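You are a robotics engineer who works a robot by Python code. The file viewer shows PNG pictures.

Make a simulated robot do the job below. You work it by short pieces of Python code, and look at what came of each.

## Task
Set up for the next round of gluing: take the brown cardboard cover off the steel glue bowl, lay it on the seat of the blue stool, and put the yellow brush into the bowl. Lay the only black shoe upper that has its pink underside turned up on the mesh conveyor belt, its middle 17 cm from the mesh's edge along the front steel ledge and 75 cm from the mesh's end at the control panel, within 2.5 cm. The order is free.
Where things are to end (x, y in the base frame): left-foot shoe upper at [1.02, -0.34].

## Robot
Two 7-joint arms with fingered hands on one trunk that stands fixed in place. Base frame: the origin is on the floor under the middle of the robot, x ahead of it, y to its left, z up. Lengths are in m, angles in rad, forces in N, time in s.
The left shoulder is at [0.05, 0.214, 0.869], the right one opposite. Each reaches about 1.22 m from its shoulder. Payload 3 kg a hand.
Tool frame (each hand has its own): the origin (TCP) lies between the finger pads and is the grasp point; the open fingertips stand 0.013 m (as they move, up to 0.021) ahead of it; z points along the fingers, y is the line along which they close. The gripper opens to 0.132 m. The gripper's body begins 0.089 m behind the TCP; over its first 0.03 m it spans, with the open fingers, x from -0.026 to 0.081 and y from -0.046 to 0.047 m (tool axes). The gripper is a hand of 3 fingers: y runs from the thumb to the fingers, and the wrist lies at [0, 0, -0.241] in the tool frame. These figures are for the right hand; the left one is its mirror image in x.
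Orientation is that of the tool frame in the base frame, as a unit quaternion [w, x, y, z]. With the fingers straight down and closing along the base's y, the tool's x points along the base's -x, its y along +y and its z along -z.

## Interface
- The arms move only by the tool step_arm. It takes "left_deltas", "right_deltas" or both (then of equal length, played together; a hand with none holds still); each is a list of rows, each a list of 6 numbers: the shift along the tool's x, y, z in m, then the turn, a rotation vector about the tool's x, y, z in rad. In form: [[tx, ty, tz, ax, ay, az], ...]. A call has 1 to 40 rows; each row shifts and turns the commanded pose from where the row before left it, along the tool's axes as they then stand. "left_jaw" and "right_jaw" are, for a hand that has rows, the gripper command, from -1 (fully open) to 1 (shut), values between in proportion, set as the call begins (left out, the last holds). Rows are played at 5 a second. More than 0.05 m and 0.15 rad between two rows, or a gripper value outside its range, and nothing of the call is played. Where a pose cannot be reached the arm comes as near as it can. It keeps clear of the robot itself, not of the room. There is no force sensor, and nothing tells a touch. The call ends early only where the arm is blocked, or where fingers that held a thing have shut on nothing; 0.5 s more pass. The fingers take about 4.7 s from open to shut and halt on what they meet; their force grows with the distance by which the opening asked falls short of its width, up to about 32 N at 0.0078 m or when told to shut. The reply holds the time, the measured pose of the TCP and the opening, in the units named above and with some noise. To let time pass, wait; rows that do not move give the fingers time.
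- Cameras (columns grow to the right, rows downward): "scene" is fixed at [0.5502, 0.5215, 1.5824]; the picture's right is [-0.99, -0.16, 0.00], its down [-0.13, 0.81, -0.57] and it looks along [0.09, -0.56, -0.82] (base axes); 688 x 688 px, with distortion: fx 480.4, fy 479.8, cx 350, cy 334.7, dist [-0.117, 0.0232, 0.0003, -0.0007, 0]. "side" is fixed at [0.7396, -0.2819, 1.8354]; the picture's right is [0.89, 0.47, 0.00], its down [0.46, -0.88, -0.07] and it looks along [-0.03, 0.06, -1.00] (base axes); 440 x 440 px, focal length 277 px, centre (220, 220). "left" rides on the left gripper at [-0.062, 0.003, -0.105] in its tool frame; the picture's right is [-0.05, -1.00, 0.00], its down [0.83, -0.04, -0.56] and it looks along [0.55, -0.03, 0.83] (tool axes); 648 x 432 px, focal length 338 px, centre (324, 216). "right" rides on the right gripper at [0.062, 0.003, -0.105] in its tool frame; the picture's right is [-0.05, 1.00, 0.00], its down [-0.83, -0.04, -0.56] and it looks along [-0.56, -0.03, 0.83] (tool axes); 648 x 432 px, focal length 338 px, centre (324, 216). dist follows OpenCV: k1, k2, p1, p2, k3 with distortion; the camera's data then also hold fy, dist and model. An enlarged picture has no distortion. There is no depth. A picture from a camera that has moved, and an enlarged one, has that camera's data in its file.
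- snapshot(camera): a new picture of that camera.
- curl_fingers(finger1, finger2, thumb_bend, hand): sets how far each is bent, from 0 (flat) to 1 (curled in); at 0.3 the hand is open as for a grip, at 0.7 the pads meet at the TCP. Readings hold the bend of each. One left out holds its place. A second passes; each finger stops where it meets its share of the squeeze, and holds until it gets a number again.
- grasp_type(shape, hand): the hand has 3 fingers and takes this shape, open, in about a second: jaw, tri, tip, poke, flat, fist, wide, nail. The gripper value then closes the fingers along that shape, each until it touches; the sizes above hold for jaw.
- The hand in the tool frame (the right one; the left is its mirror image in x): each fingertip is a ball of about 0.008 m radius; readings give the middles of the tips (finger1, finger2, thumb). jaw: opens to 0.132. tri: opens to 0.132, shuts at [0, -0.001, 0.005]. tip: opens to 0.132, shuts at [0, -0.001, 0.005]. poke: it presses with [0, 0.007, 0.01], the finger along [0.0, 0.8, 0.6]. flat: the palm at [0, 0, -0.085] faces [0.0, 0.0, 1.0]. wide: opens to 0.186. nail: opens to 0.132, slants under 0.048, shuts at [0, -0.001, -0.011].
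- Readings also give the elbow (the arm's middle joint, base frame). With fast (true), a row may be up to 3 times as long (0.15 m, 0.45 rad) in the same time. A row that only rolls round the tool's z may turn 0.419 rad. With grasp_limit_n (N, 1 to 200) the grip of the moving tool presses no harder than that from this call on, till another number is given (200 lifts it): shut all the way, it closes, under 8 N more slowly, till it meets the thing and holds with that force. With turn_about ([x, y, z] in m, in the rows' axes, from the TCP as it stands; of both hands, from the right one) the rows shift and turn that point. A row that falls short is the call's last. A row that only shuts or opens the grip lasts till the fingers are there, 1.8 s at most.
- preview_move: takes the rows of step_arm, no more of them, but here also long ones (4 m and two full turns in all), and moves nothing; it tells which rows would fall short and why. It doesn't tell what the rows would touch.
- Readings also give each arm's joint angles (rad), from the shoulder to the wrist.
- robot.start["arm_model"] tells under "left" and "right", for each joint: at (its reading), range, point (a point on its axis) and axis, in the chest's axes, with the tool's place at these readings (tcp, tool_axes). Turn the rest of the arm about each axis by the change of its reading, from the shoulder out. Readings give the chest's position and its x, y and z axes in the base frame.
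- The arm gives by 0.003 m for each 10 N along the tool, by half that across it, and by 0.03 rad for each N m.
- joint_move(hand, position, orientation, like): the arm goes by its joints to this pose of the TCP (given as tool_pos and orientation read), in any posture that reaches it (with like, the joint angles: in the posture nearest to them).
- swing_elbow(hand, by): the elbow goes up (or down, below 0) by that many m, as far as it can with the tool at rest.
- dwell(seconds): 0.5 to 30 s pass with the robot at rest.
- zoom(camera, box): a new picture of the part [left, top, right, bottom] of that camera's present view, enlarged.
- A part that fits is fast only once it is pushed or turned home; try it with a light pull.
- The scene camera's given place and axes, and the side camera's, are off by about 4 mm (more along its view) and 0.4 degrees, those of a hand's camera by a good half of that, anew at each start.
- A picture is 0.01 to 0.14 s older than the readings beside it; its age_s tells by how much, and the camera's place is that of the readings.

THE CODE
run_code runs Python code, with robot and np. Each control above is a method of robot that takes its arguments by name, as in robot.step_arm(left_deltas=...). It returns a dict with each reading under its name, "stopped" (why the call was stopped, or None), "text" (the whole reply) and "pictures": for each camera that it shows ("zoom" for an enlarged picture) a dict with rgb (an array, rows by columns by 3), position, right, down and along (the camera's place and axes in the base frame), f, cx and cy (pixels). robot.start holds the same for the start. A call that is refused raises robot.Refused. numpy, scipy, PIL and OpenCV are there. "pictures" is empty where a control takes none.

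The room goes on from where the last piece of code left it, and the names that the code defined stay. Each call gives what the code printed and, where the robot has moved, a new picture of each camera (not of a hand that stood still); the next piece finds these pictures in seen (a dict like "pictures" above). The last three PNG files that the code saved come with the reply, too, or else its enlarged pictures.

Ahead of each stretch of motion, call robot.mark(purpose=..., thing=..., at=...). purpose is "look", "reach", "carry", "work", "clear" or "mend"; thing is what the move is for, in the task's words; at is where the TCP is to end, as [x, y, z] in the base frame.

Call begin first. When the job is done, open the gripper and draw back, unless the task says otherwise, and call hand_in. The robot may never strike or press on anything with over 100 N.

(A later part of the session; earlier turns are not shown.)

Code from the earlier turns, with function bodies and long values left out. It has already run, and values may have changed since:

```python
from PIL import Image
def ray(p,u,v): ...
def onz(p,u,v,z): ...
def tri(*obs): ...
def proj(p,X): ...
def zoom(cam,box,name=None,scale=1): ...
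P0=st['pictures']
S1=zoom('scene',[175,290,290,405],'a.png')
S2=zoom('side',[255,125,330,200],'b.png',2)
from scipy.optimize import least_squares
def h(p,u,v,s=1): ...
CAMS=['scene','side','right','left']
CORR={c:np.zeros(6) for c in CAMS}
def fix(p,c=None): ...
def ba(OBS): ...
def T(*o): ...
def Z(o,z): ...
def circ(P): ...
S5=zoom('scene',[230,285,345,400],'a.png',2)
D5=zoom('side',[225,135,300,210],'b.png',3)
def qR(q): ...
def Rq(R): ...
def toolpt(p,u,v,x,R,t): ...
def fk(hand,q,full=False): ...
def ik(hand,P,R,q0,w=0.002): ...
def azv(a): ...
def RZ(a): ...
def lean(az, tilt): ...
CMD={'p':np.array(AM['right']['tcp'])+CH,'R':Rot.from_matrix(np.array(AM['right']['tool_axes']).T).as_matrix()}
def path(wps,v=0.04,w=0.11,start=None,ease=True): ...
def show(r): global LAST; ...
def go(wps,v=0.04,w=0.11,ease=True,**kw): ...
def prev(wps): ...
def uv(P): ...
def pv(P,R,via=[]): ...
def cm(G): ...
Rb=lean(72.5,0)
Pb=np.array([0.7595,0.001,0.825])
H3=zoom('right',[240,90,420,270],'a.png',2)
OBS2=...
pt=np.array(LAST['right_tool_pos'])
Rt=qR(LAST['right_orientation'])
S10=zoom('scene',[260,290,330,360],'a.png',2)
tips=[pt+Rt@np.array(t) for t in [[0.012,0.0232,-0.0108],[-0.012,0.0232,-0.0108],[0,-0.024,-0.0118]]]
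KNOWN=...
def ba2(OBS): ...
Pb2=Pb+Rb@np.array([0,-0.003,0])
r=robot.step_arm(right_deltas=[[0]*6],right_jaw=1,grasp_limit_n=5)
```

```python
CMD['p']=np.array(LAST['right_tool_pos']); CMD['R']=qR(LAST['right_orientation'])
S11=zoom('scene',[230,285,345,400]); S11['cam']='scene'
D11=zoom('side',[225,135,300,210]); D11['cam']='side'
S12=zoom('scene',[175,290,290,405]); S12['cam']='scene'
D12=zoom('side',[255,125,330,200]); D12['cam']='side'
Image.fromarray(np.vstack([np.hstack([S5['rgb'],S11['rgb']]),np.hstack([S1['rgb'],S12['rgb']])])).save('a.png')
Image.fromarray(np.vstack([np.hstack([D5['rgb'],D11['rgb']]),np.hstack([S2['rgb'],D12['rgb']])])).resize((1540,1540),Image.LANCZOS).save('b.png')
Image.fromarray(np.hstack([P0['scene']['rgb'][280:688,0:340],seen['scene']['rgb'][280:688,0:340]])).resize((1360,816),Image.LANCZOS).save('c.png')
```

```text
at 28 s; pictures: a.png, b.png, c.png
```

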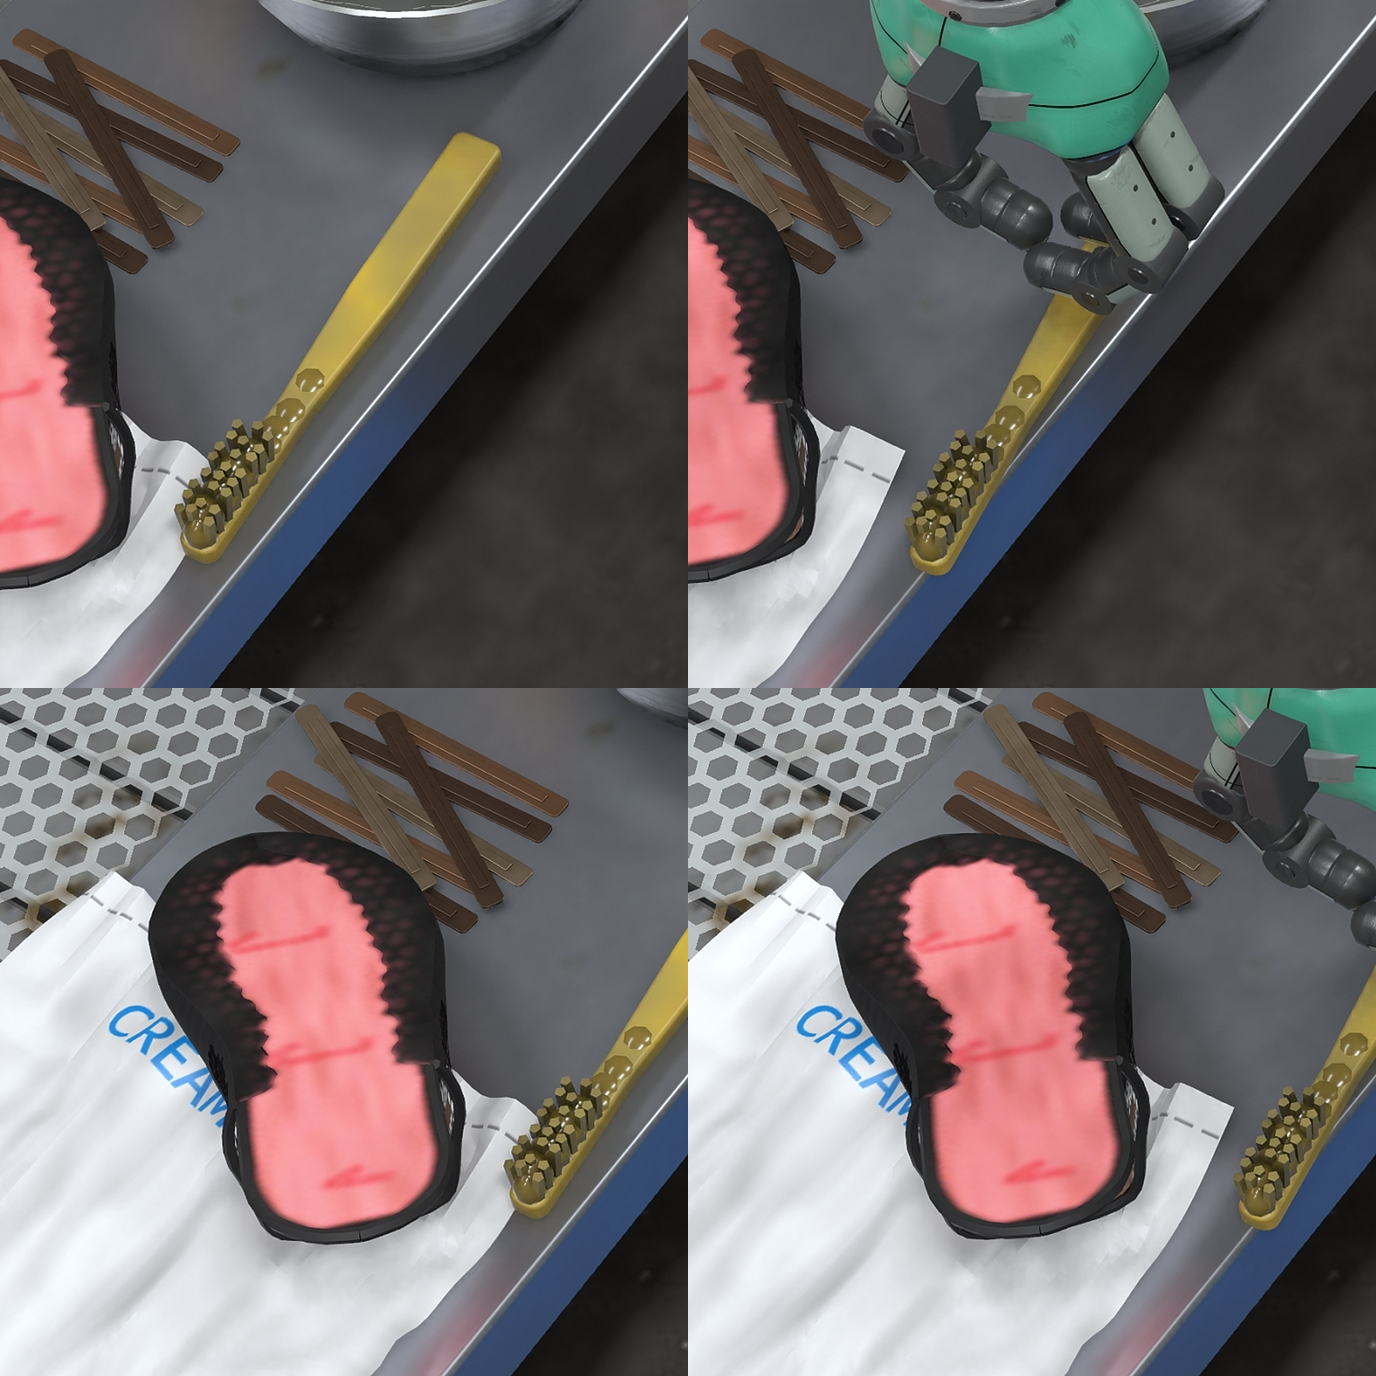

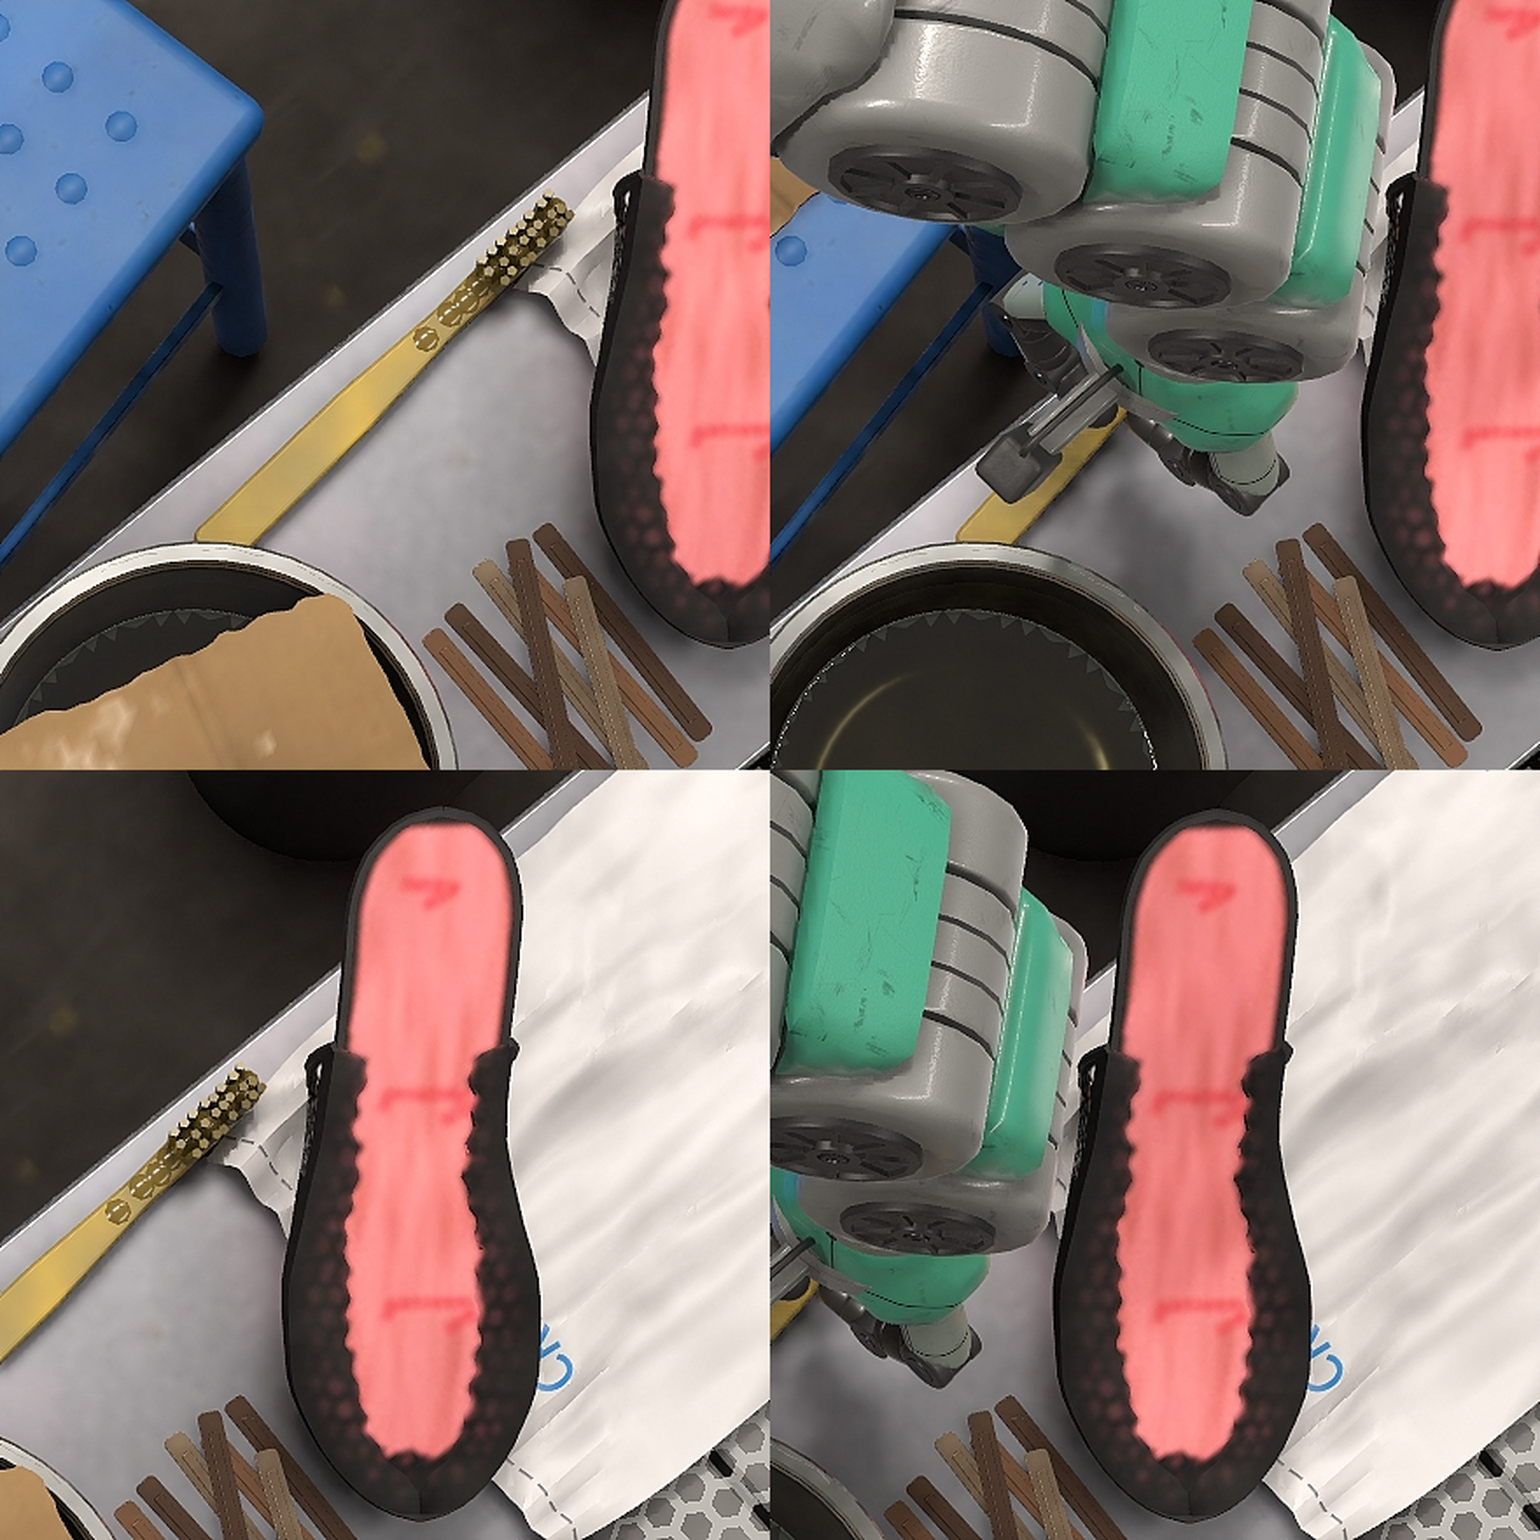

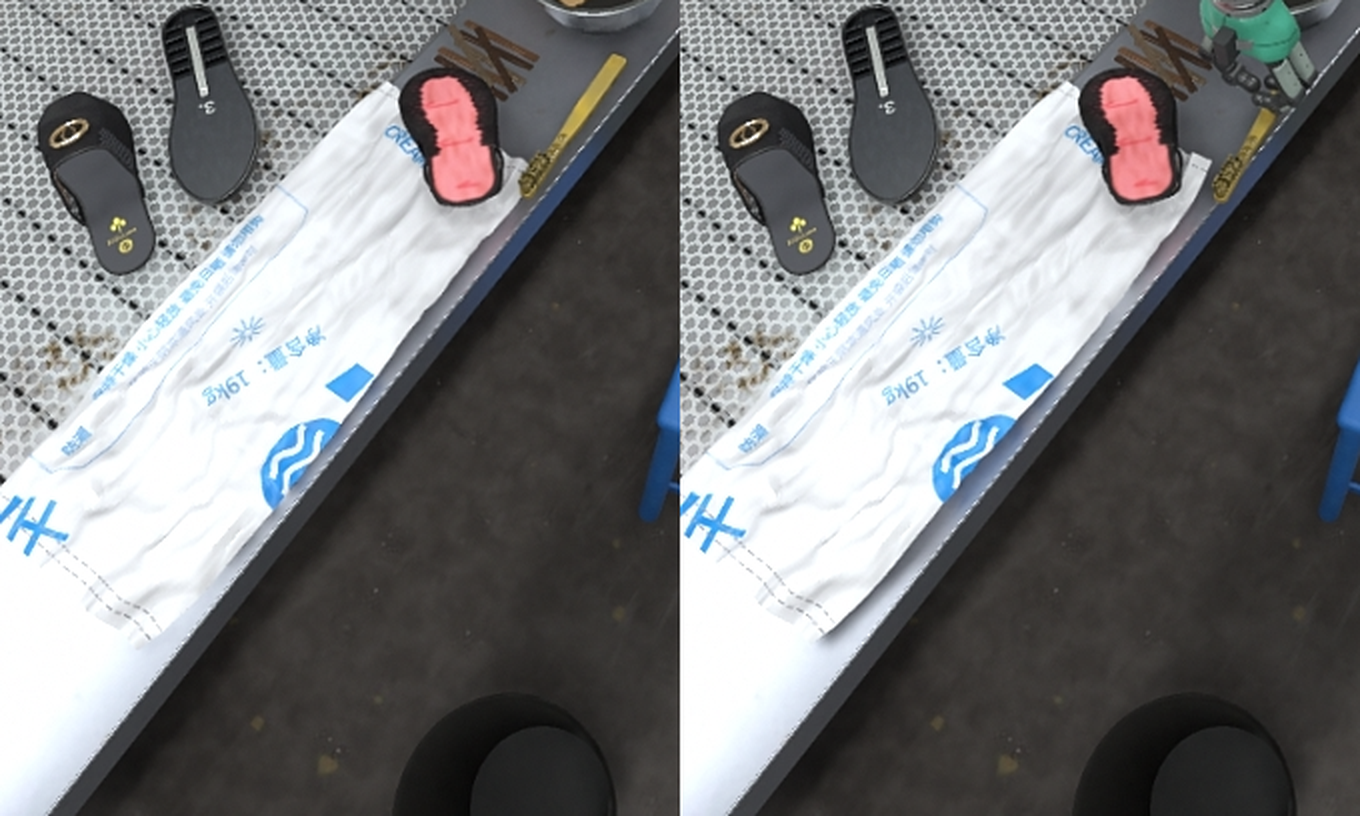

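```python
H6=zoom('right',[240,0,480,160],'a.png',2); H6['cam']='right'
H7=zoom('right',[260,250,440,370],'b.png',2); H7['cam']='right'
S13=zoom('scene',[255,325,320,390],'c.png',2); S13['cam']='scene'
```

```text
at 28 s; pictures: a.png, b.png, c.png
```

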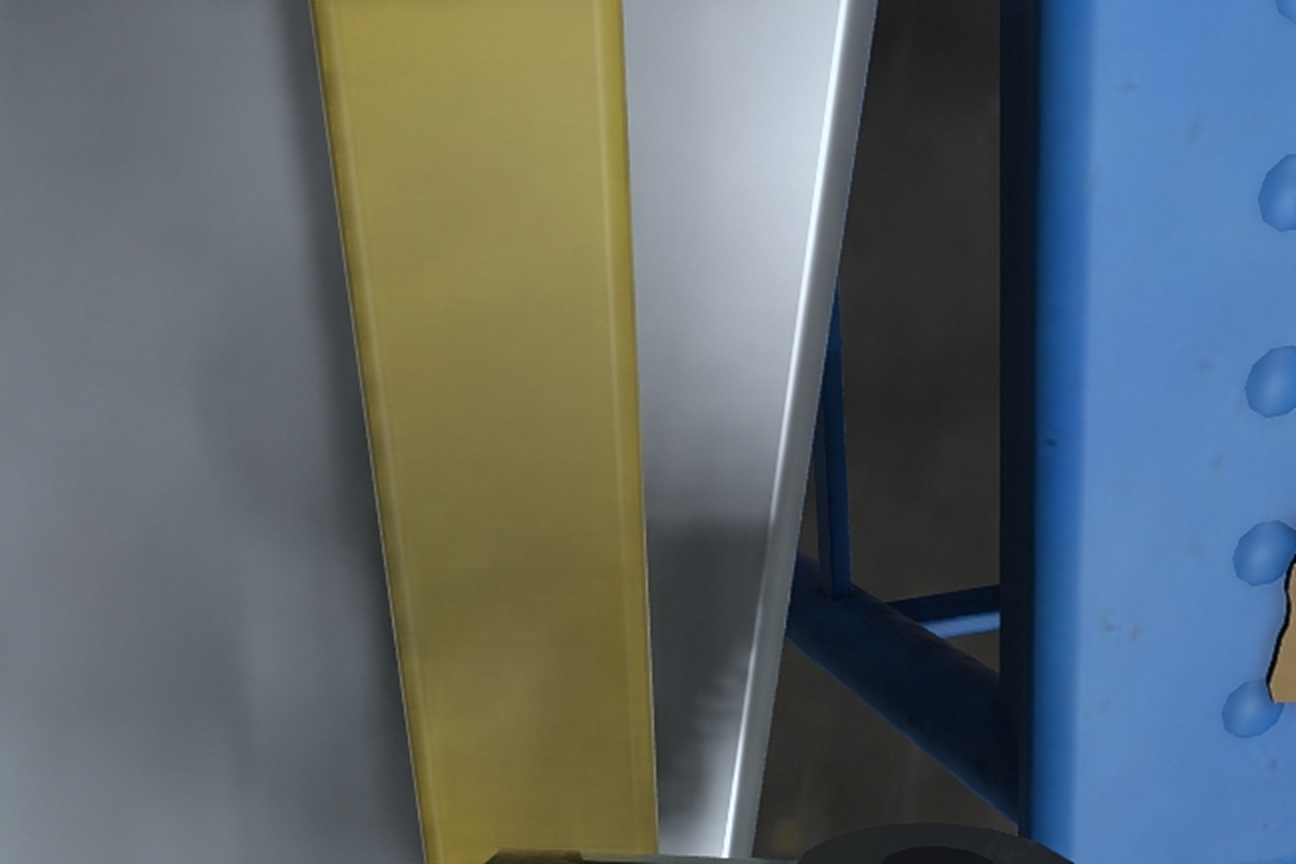

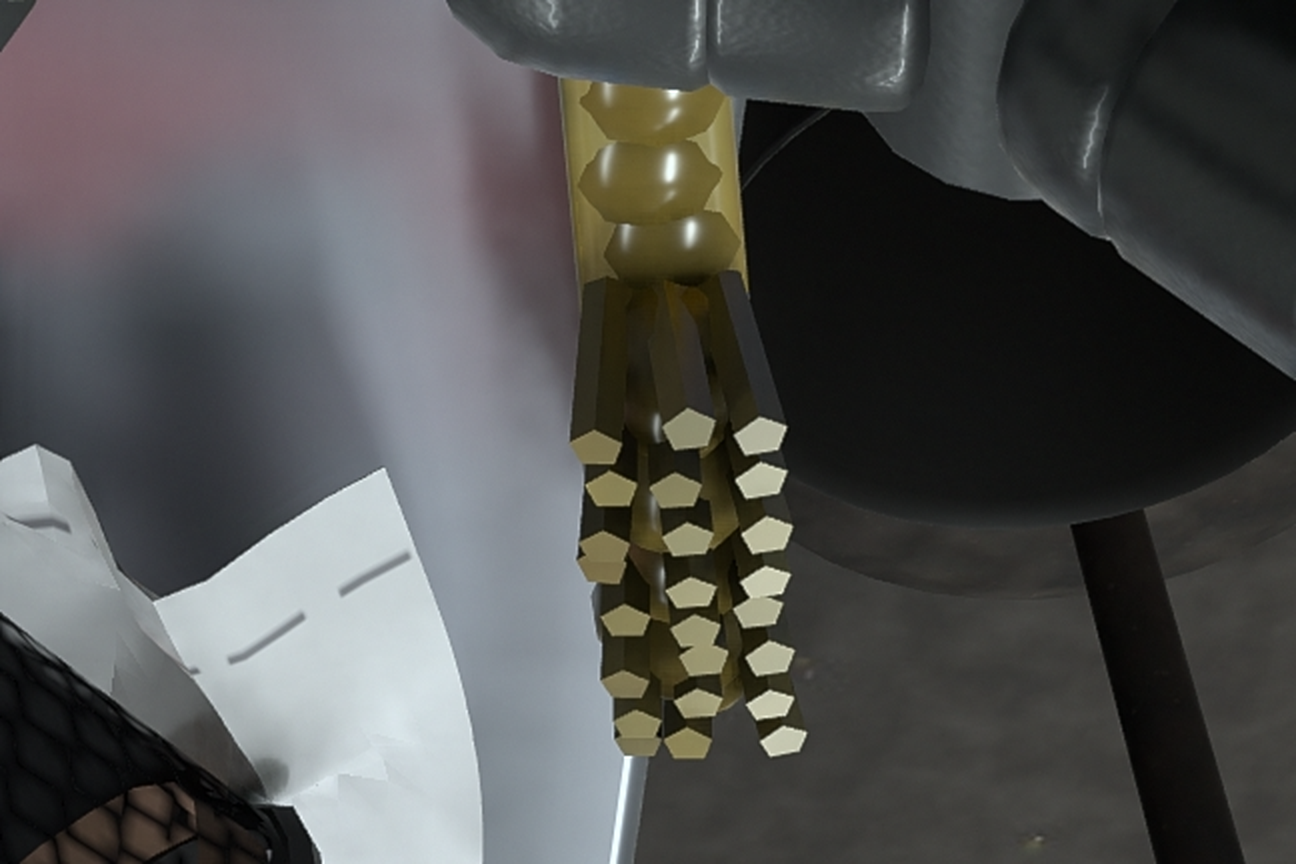

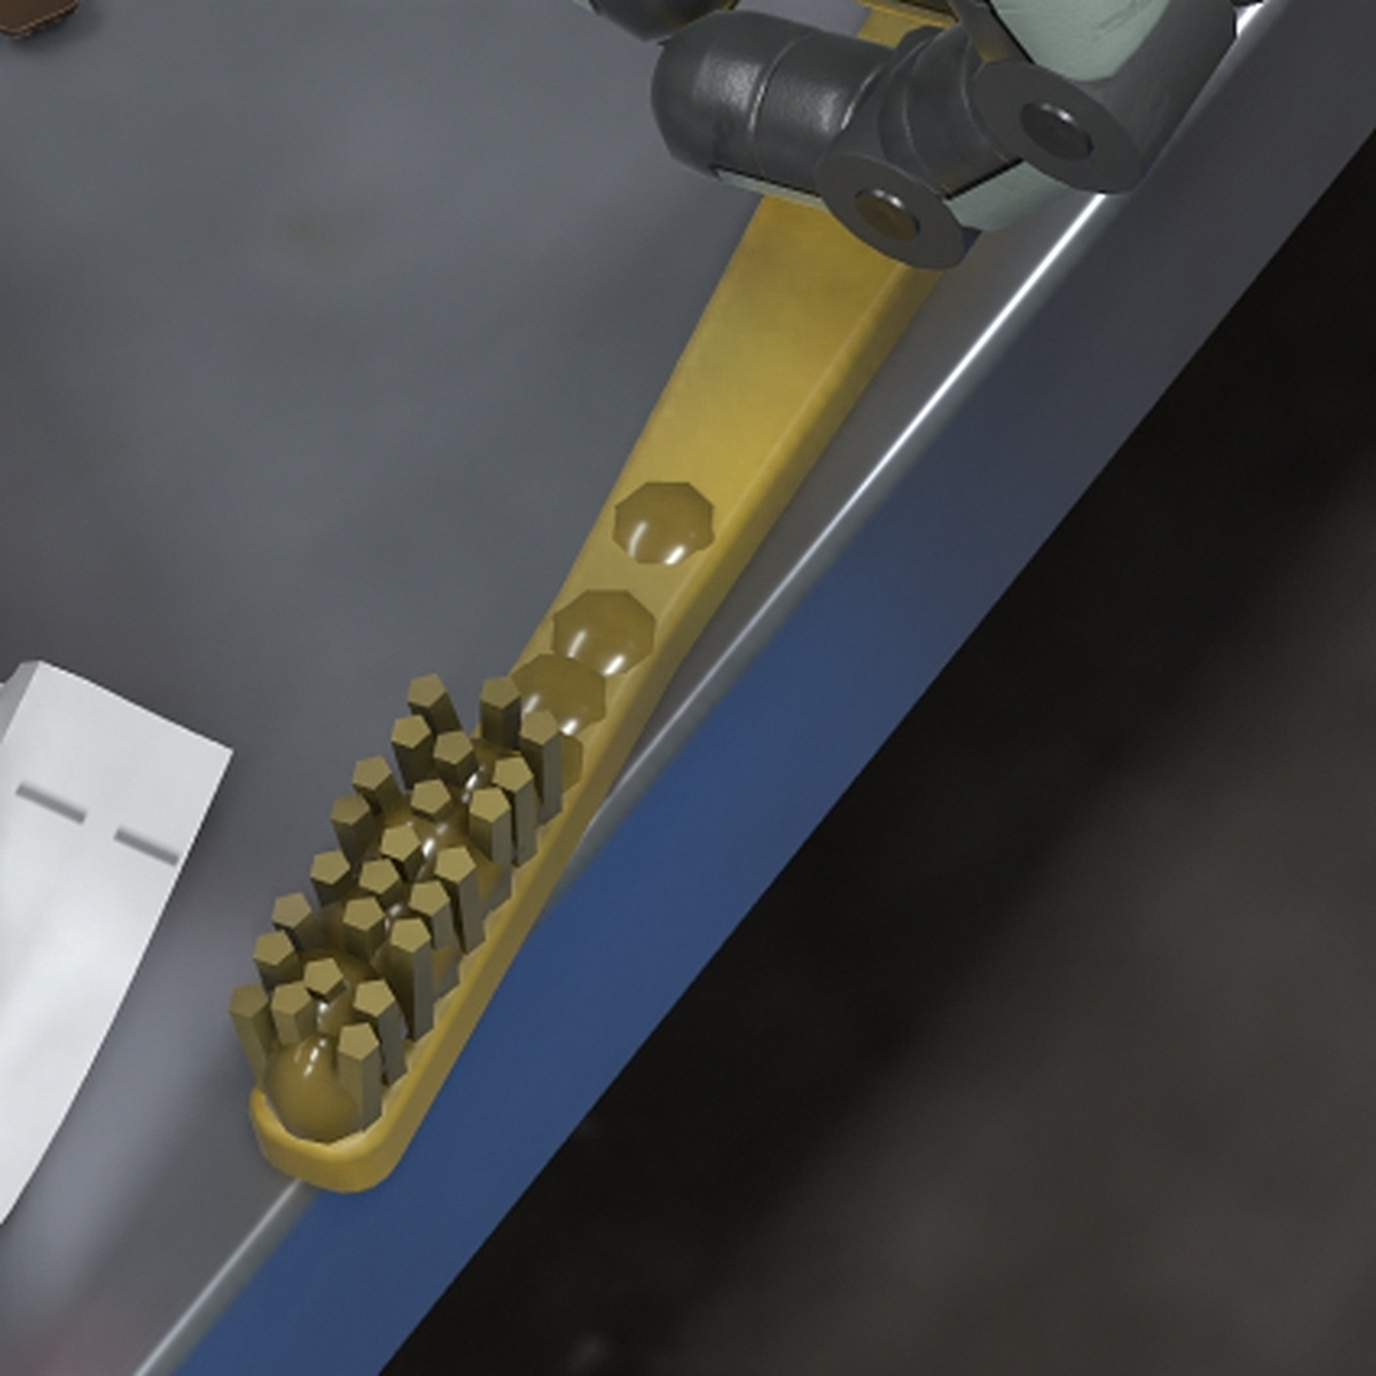

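```python
print(T(h(S13,427,691,2),h(H7,596,446,2)),T(h(S13,361,1041,2),h(H7,783,741,2)),T(h(S13,233,750,2),h(H7,385,468,2)),T(h(S13,558,692,2),h(H7,650,180,2)))
# height of a line seen in two views
def lineh(o1,o2,o3):
    from scipy.optimize import brentq
    def f(z):
        a,b,c=[onz(fix(o[0]),o[1],o[2],z) for o in (o1,o2,o3)]; d=(b-a)/np.linalg.norm(b-a); return np.cross(d,c-a)[2]
    return brentq(f,0.7,0.83)
print('ledge edge z',lineh(h(H6,841,5,2),h(H6,726,850,2),h(S13,1085,215,2)))
print('handle top z',lineh(h(H6,596,20,2),h(H6,634,840,2),h(S13,890,278,2)))
print('handle bottom z',lineh(h(H6,623,5,2),h(H6,659,840,2),h(S13,941,278,2)))
E0=Z(h(H6,877,5,2),0.78); E1=Z(h(H7,634,860,2),0.78); ee=(E1-E0)/np.linalg.norm(E1-E0); nn=np.array([ee[1],-ee[0],0]); print(E0,np.degrees(np.arctan2(ee[1],ee[0])))
def en(P): return np.array([(P-E0)@ee,(P-E0)@nn]).round(4)
for o in [h(H6,310,5,2),h(H6,623,5,2),h(H6,423,840,2),h(H6,659,840,2),h(H7,560,100,2),h(H7,734,100,2),h(H7,581,280,2),h(H7,749,280,2)]:
    P=Z(o,0.787); print(P,en(P))
for o in [h(S13,664,522,2),h(S13,315,1150,2)]:
    P=Z(o,0.7885); print(P,en(P))
```

```text
(array([0.7771, 0.0697, 0.8041]), [0.0, 0.0]) (array([0.7739, 0.1063, 0.8044]), [0.0002, 0.0002]) (array([0.7949, 0.0746, 0.7971]), [0.0001, 0.0001]) (array([0.769 , 0.0599, 0.7904]), [0.0001, 0.0001])
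ledge edge z 0.7793448935483283
handle top z 0.7888530690982729
handle bottom z 0.7834323591947278
[ 0.716  -0.0464  0.78  ] 67.33385089060269
[ 0.7493 -0.0588  0.787 ] [0.0014 0.0355]
[ 0.7316 -0.0523  0.787 ] [0.0006 0.0167]
[ 0.7619 -0.0059  0.787 ] [0.0551 0.0267]
[7.449e-01 4.000e-04 7.870e-01] [0.0543 0.0086]
[0.7736 0.0535 0.787 ] [0.1144 0.0147]
[0.7619 0.0578 0.787 ] [0.1138 0.0022]
[0.7779 0.0711 0.787 ] [0.1323 0.0118]
[0.766  0.0755 0.787 ] [ 0.1318 -0.0008]
[0.7641 0.039  0.7885] [0.0973 0.0115]
[0.7795 0.1094 0.7885] [ 0.1682 -0.0014]
at 28 s; pictures: none, as the robot has not moved
```

```python
Rb=lean(74.5,0); Pb3=np.array([0.7548,0.003,0.7935])+0.003*nn
robot.mark(purpose='mend',thing='yellow brush',at=Pb3.round(3).tolist())
go([(Pb3+[0,0,0.028],Rb)],v=0.012,ease=False)
show(robot.grasp_type(shape='jaw',hand='right'))
go([(Pb3+[0,0,0.018],Rb)],v=0.01/16.5,ease=False,right_jaw=1-2*0.032/0.132,grasp_limit_n=12)
zoom('scene',[250,290,340,380],'a.png',1)
```

```text
stopped None t 28.5
right_tool_pos [0.7572, 0.0033, 0.8204]
right_gripper_width 0.0002
right_fingertips [[0.0111, 0.0031, -0.0107], [-0.0122, 0.0029, -0.0106], [0.0003, -0.007, -0.0127]]
right_joint angles [-0.133, 0.377, -0.117, 0.155, 0.101, 0.459, -2.546]
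right_elbow [0.5395, -0.0726, 1.2012]
err [-0.0004  0.0015 -0.0011] [-0.    -0.003  0.002]
stopped None t 29.4
right_tool_pos [0.7572, 0.0031, 0.8204]
right_gripper_width 0.1214
right_fingertips [[0.0123, 0.0709, 0.0062], [-0.0125, 0.0694, 0.0066], [-0.0002, -0.0706, 0.0057]]
right_joint angles [-0.133, 0.377, -0.117, 0.155, 0.101, 0.461, -2.546]
right_elbow [0.5395, -0.0726, 1.2012]
err [-0.0004  0.0013 -0.0011] [-0.002 -0.001  0.002]
stopped None t 35.4
right_tool_pos [0.7586, 0.0036, 0.811]
right_gripper_width 0.033
right_fingertips [[0.0127, 0.0244, 0.0055], [-0.0118, 0.0239, 0.0058], [-0.0001, -0.0246, 0.0032]]
right_joint angles [-0.131, 0.38, -0.119, 0.157, 0.099, 0.454, -2.545]
right_elbow [0.5383, -0.0698, 1.195]
err [ 0.001   0.0018 -0.0005] [-0.002 -0.001  0.002]
at 35 s; pictures: scene, right, side, a.png
```

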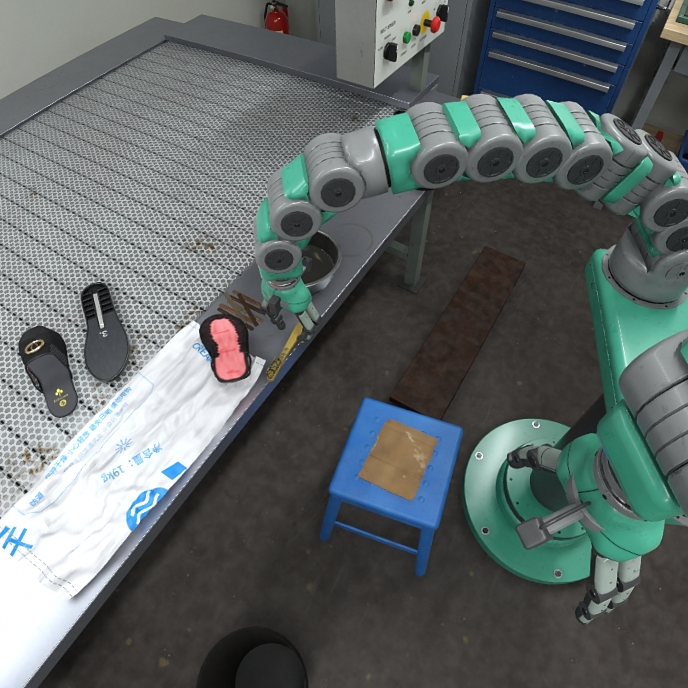

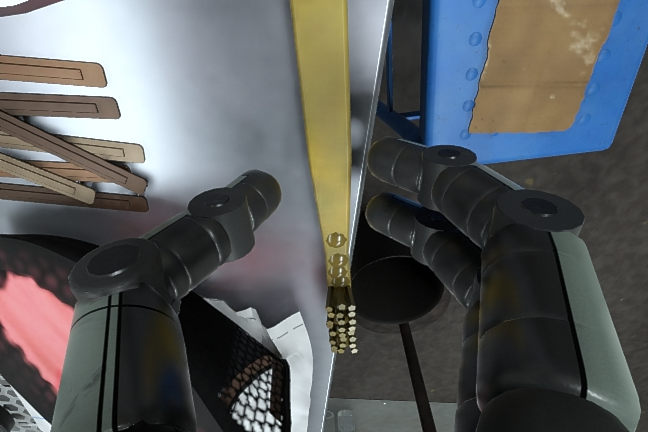

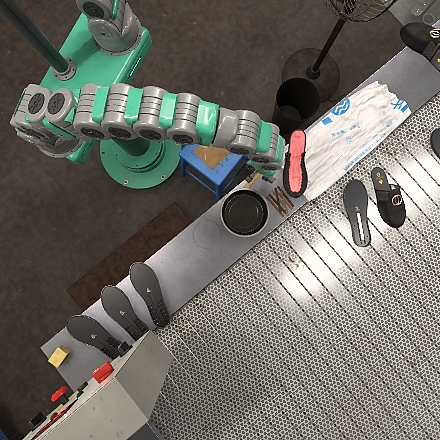

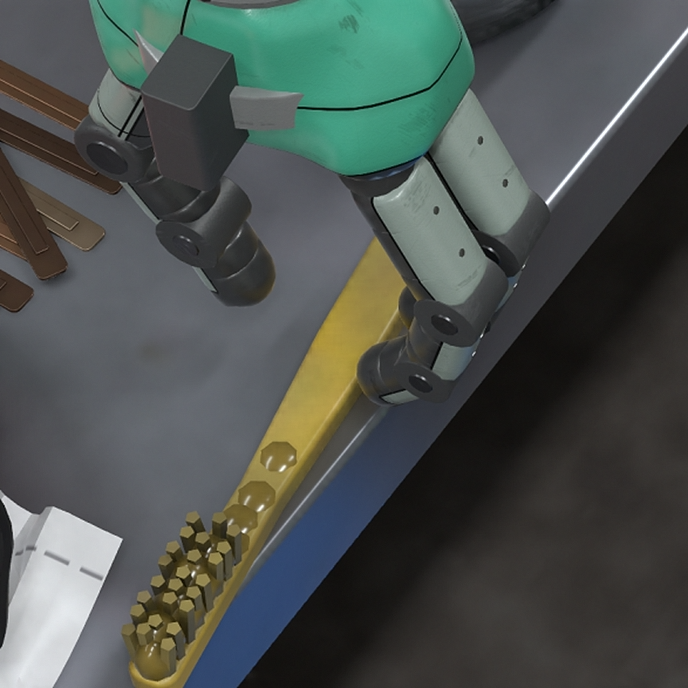

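```python
Pb4=Pb3.copy(); Pb4[2]=0.792
go([(Pb4,Rb)],v=0.007,ease=False)
r=robot.step_arm(right_deltas=[[0]*6],right_jaw=1,grasp_limit_n=12); show(r)
K0=robot.snapshot(camera='right')['pictures']['right']
zoom('scene',[250,290,340,380],'a.png',1)
zoom('right',[230,120,410,240],'b.png',2)
```

```text
stopped None t 36.5
right_tool_pos [0.7594, 0.0027, 0.7929]
right_gripper_width 0.0332
right_fingertips [[0.0125, 0.0247, 0.0043], [-0.0118, 0.0239, 0.0058], [-0.0001, -0.0246, 0.0032]]
right_joint angles [-0.127, 0.386, -0.122, 0.164, 0.098, 0.438, -2.545]
right_elbow [0.5392, -0.073, 1.1865]
err [0.0018 0.0009 0.0009] [ 0.    -0.007 -0.002]
stopped None t 39.4
right_tool_pos [0.7592, 0.0029, 0.7929]
right_gripper_width 0.0175
right_fingertips [[0.0118, 0.0245, 0.005], [-0.0125, 0.0227, 0.0043], [-0.0001, -0.007, 0.0036]]
right_joint angles [-0.129, 0.386, -0.12, 0.162, 0.099, 0.44, -2.545]
right_elbow [0.5418, -0.0706, 1.1878]
err [0.0016 0.0011 0.0009] [ 0.001 -0.004  0.001]
at 39 s; pictures: scene, right, side, a.png, b.png
```

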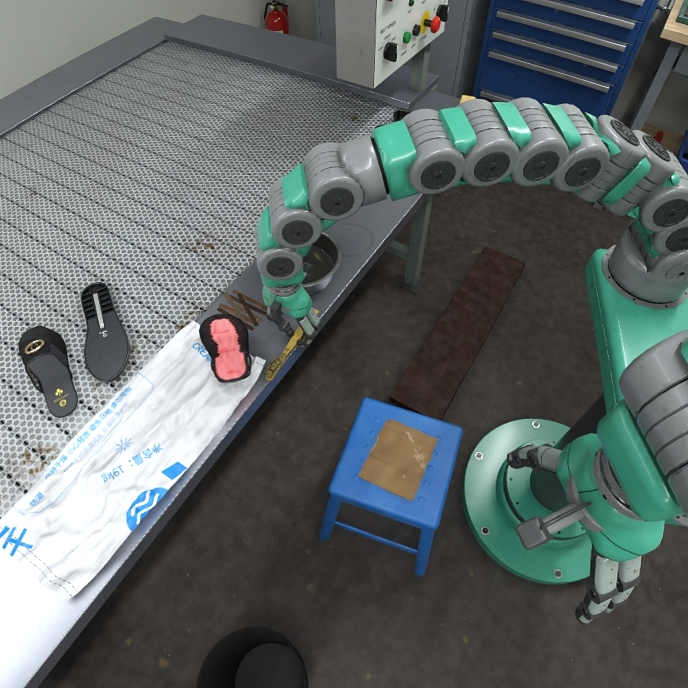

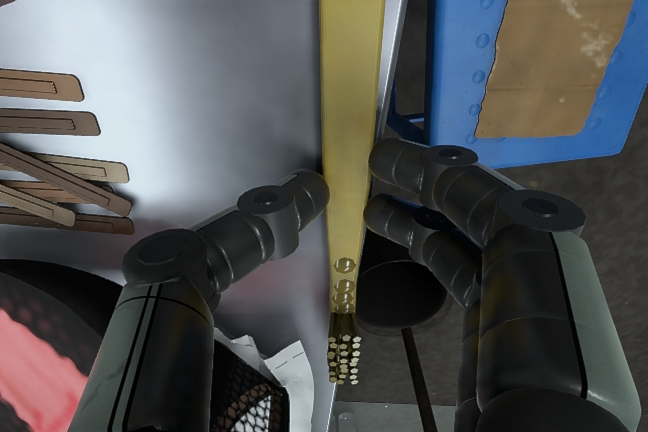

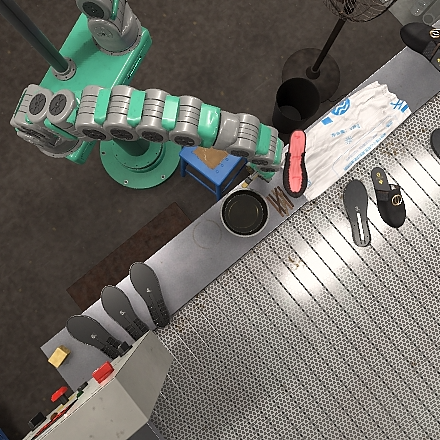

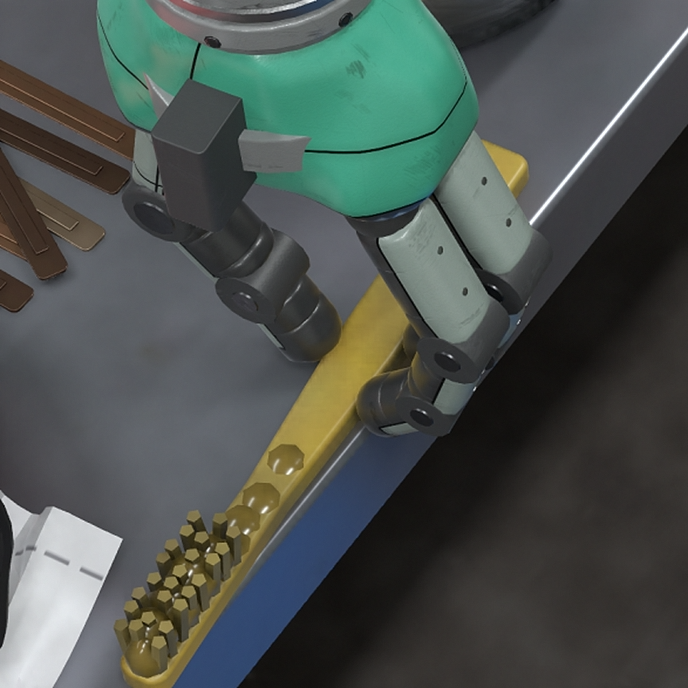

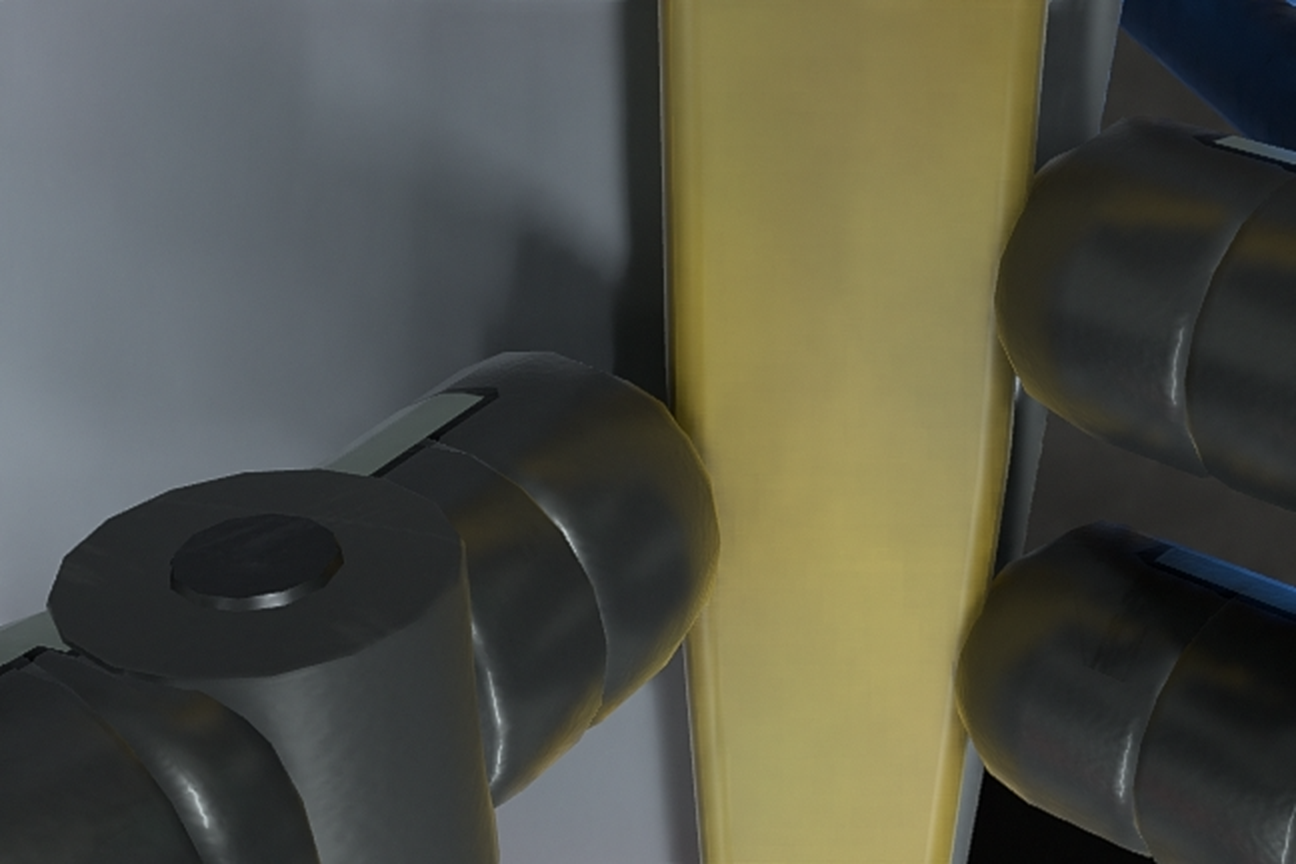

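```python
robot.mark(purpose='carry',thing='yellow brush',at=[0.745,-0.195,0.84])
go([(Pb4+[0,0,0.0025]+0.001*nn,Rb),(Pb4+[0,0,0.0055]+0.013*nn,Rb)],v=0.003,ease=False)
K1=robot.snapshot(camera='right')['pictures']['right']
def ym(G):
    g=G.astype(int); m=(g[...,0]>g[...,2]+40)&(g[...,1]>g[...,2]+30); m[:,:280]=0; m[:,420:]=0
    return [(int(np.where(m[y])[0].min()),int(np.where(m[y])[0].max())) if m[y].any() else None for y in (3,60,120,250)], int(np.where(m.any(1))[0].max())
print(ym(K0['rgb']),ym(K1['rgb']))
zoom('scene',[250,290,340,380],'a.png',1)
zoom('right',[230,120,410,240],'b.png',2)
```

```text
stopped None t 40.9
right_tool_pos [0.7689, -0.0015, 0.7963]
right_gripper_width 0.016
right_fingertips [[0.0112, 0.0225, 0.0046], [-0.0116, 0.0225, 0.0053], [-0.0001, -0.0079, 0.0037]]
right_joint angles [-0.12, 0.398, -0.117, 0.14, 0.087, 0.459, -2.55]
right_elbow [0.55, -0.0768, 1.177]
err [-0.0007  0.0017 -0.0012] [-0.    -0.     0.001]
([(320, 384), (321, 379), (323, 374), (329, 360)], 382) ([(314, 379), (317, 374), (319, 371), (328, 358)], 376)
at 41 s; pictures: scene, right, side, a.png, b.png
```

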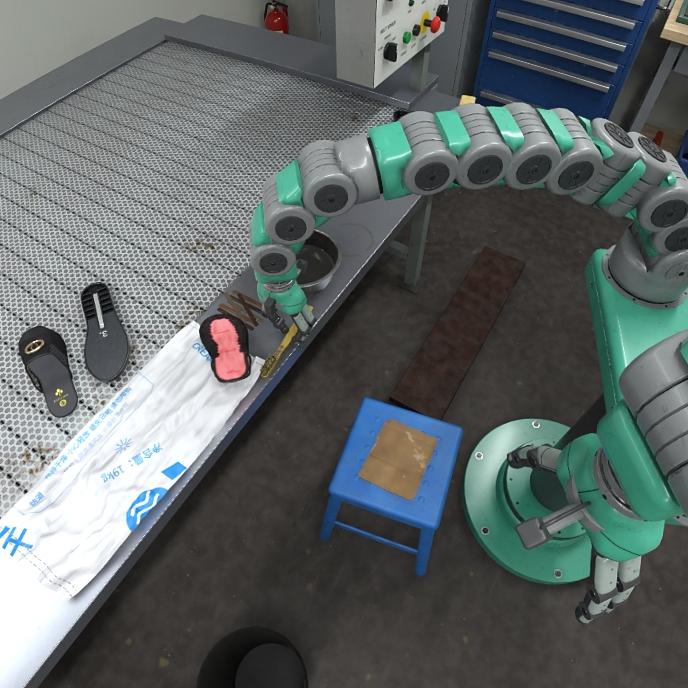

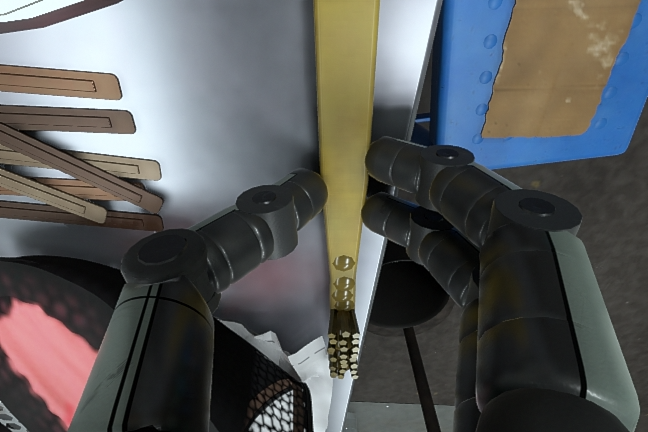

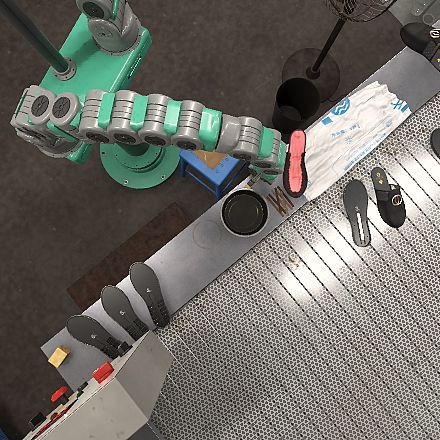

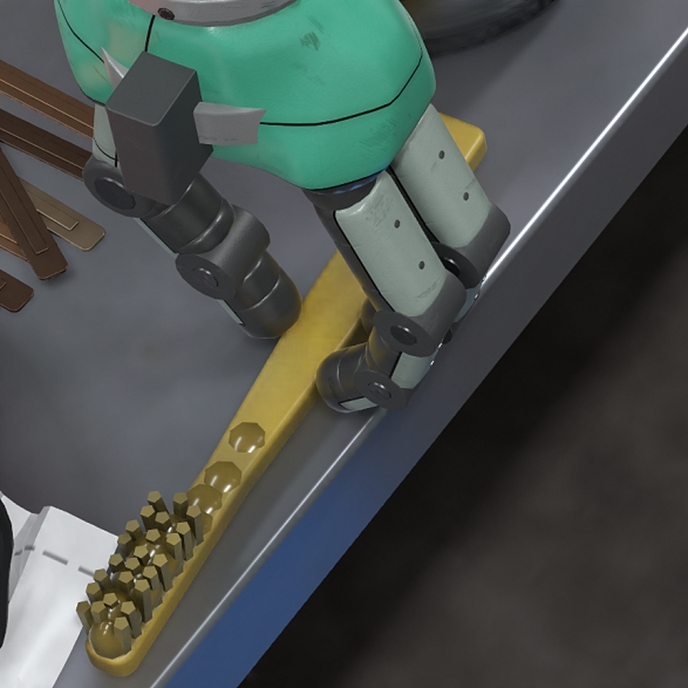

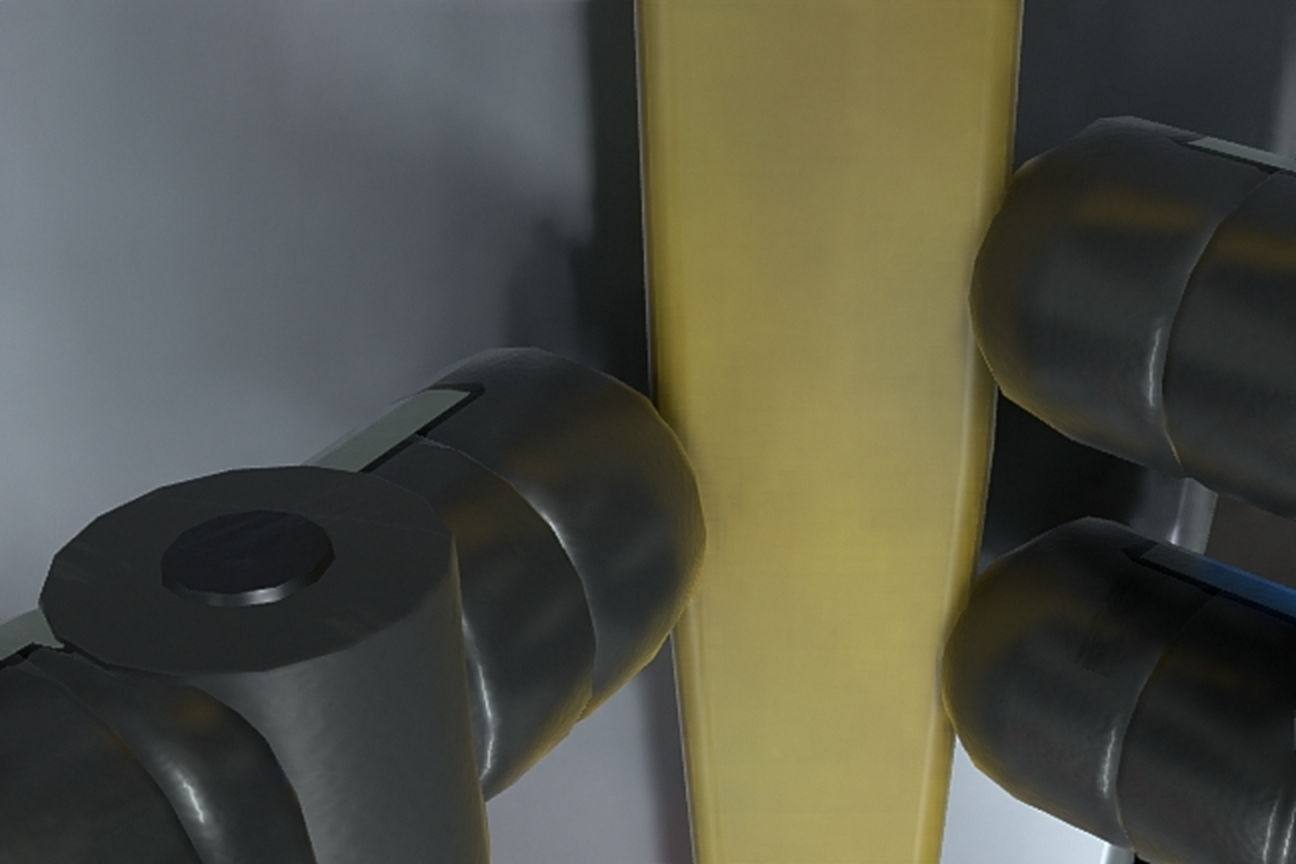

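```python
go([(CMD['p']+[0,0,0.022],Rb)],v=0.005,ease=False)
K2=robot.snapshot(camera='right')['pictures']['right']; print(ym(K2['rgb']))
robot.dwell(seconds=0.6)
K3=robot.snapshot(camera='right')['pictures']['right']; print(ym(K3['rgb']))
S14=zoom('scene',[240,280,340,380],'a.png',2); S14['cam']='scene'
H8=zoom('right',[260,280,440,400],'b.png',2); H8['cam']='right'
D14=zoom('side',[225,135,300,210],'c.png',2); D14['cam']='side'
```

```text
stopped None t 42.4
right_tool_pos [0.7691, -0.0032, 0.8191]
right_gripper_width 0.016
right_fingertips [[0.0112, 0.0225, 0.0046], [-0.0116, 0.0225, 0.0053], [-0.0001, -0.0079, 0.0037]]
right_joint angles [-0.119, 0.391, -0.117, 0.134, 0.091, 0.473, -2.552]
right_elbow [0.544, -0.0782, 1.1938]
err [-0.0005 -0.     -0.0004] [-0.    -0.     0.001]
([(314, 379), (317, 375), (319, 371), (328, 357)], 375)
([(315, 379), (317, 375), (319, 371), (328, 357)], 375)
at 43 s; pictures: scene, right, side, a.png, b.png, c.png
```

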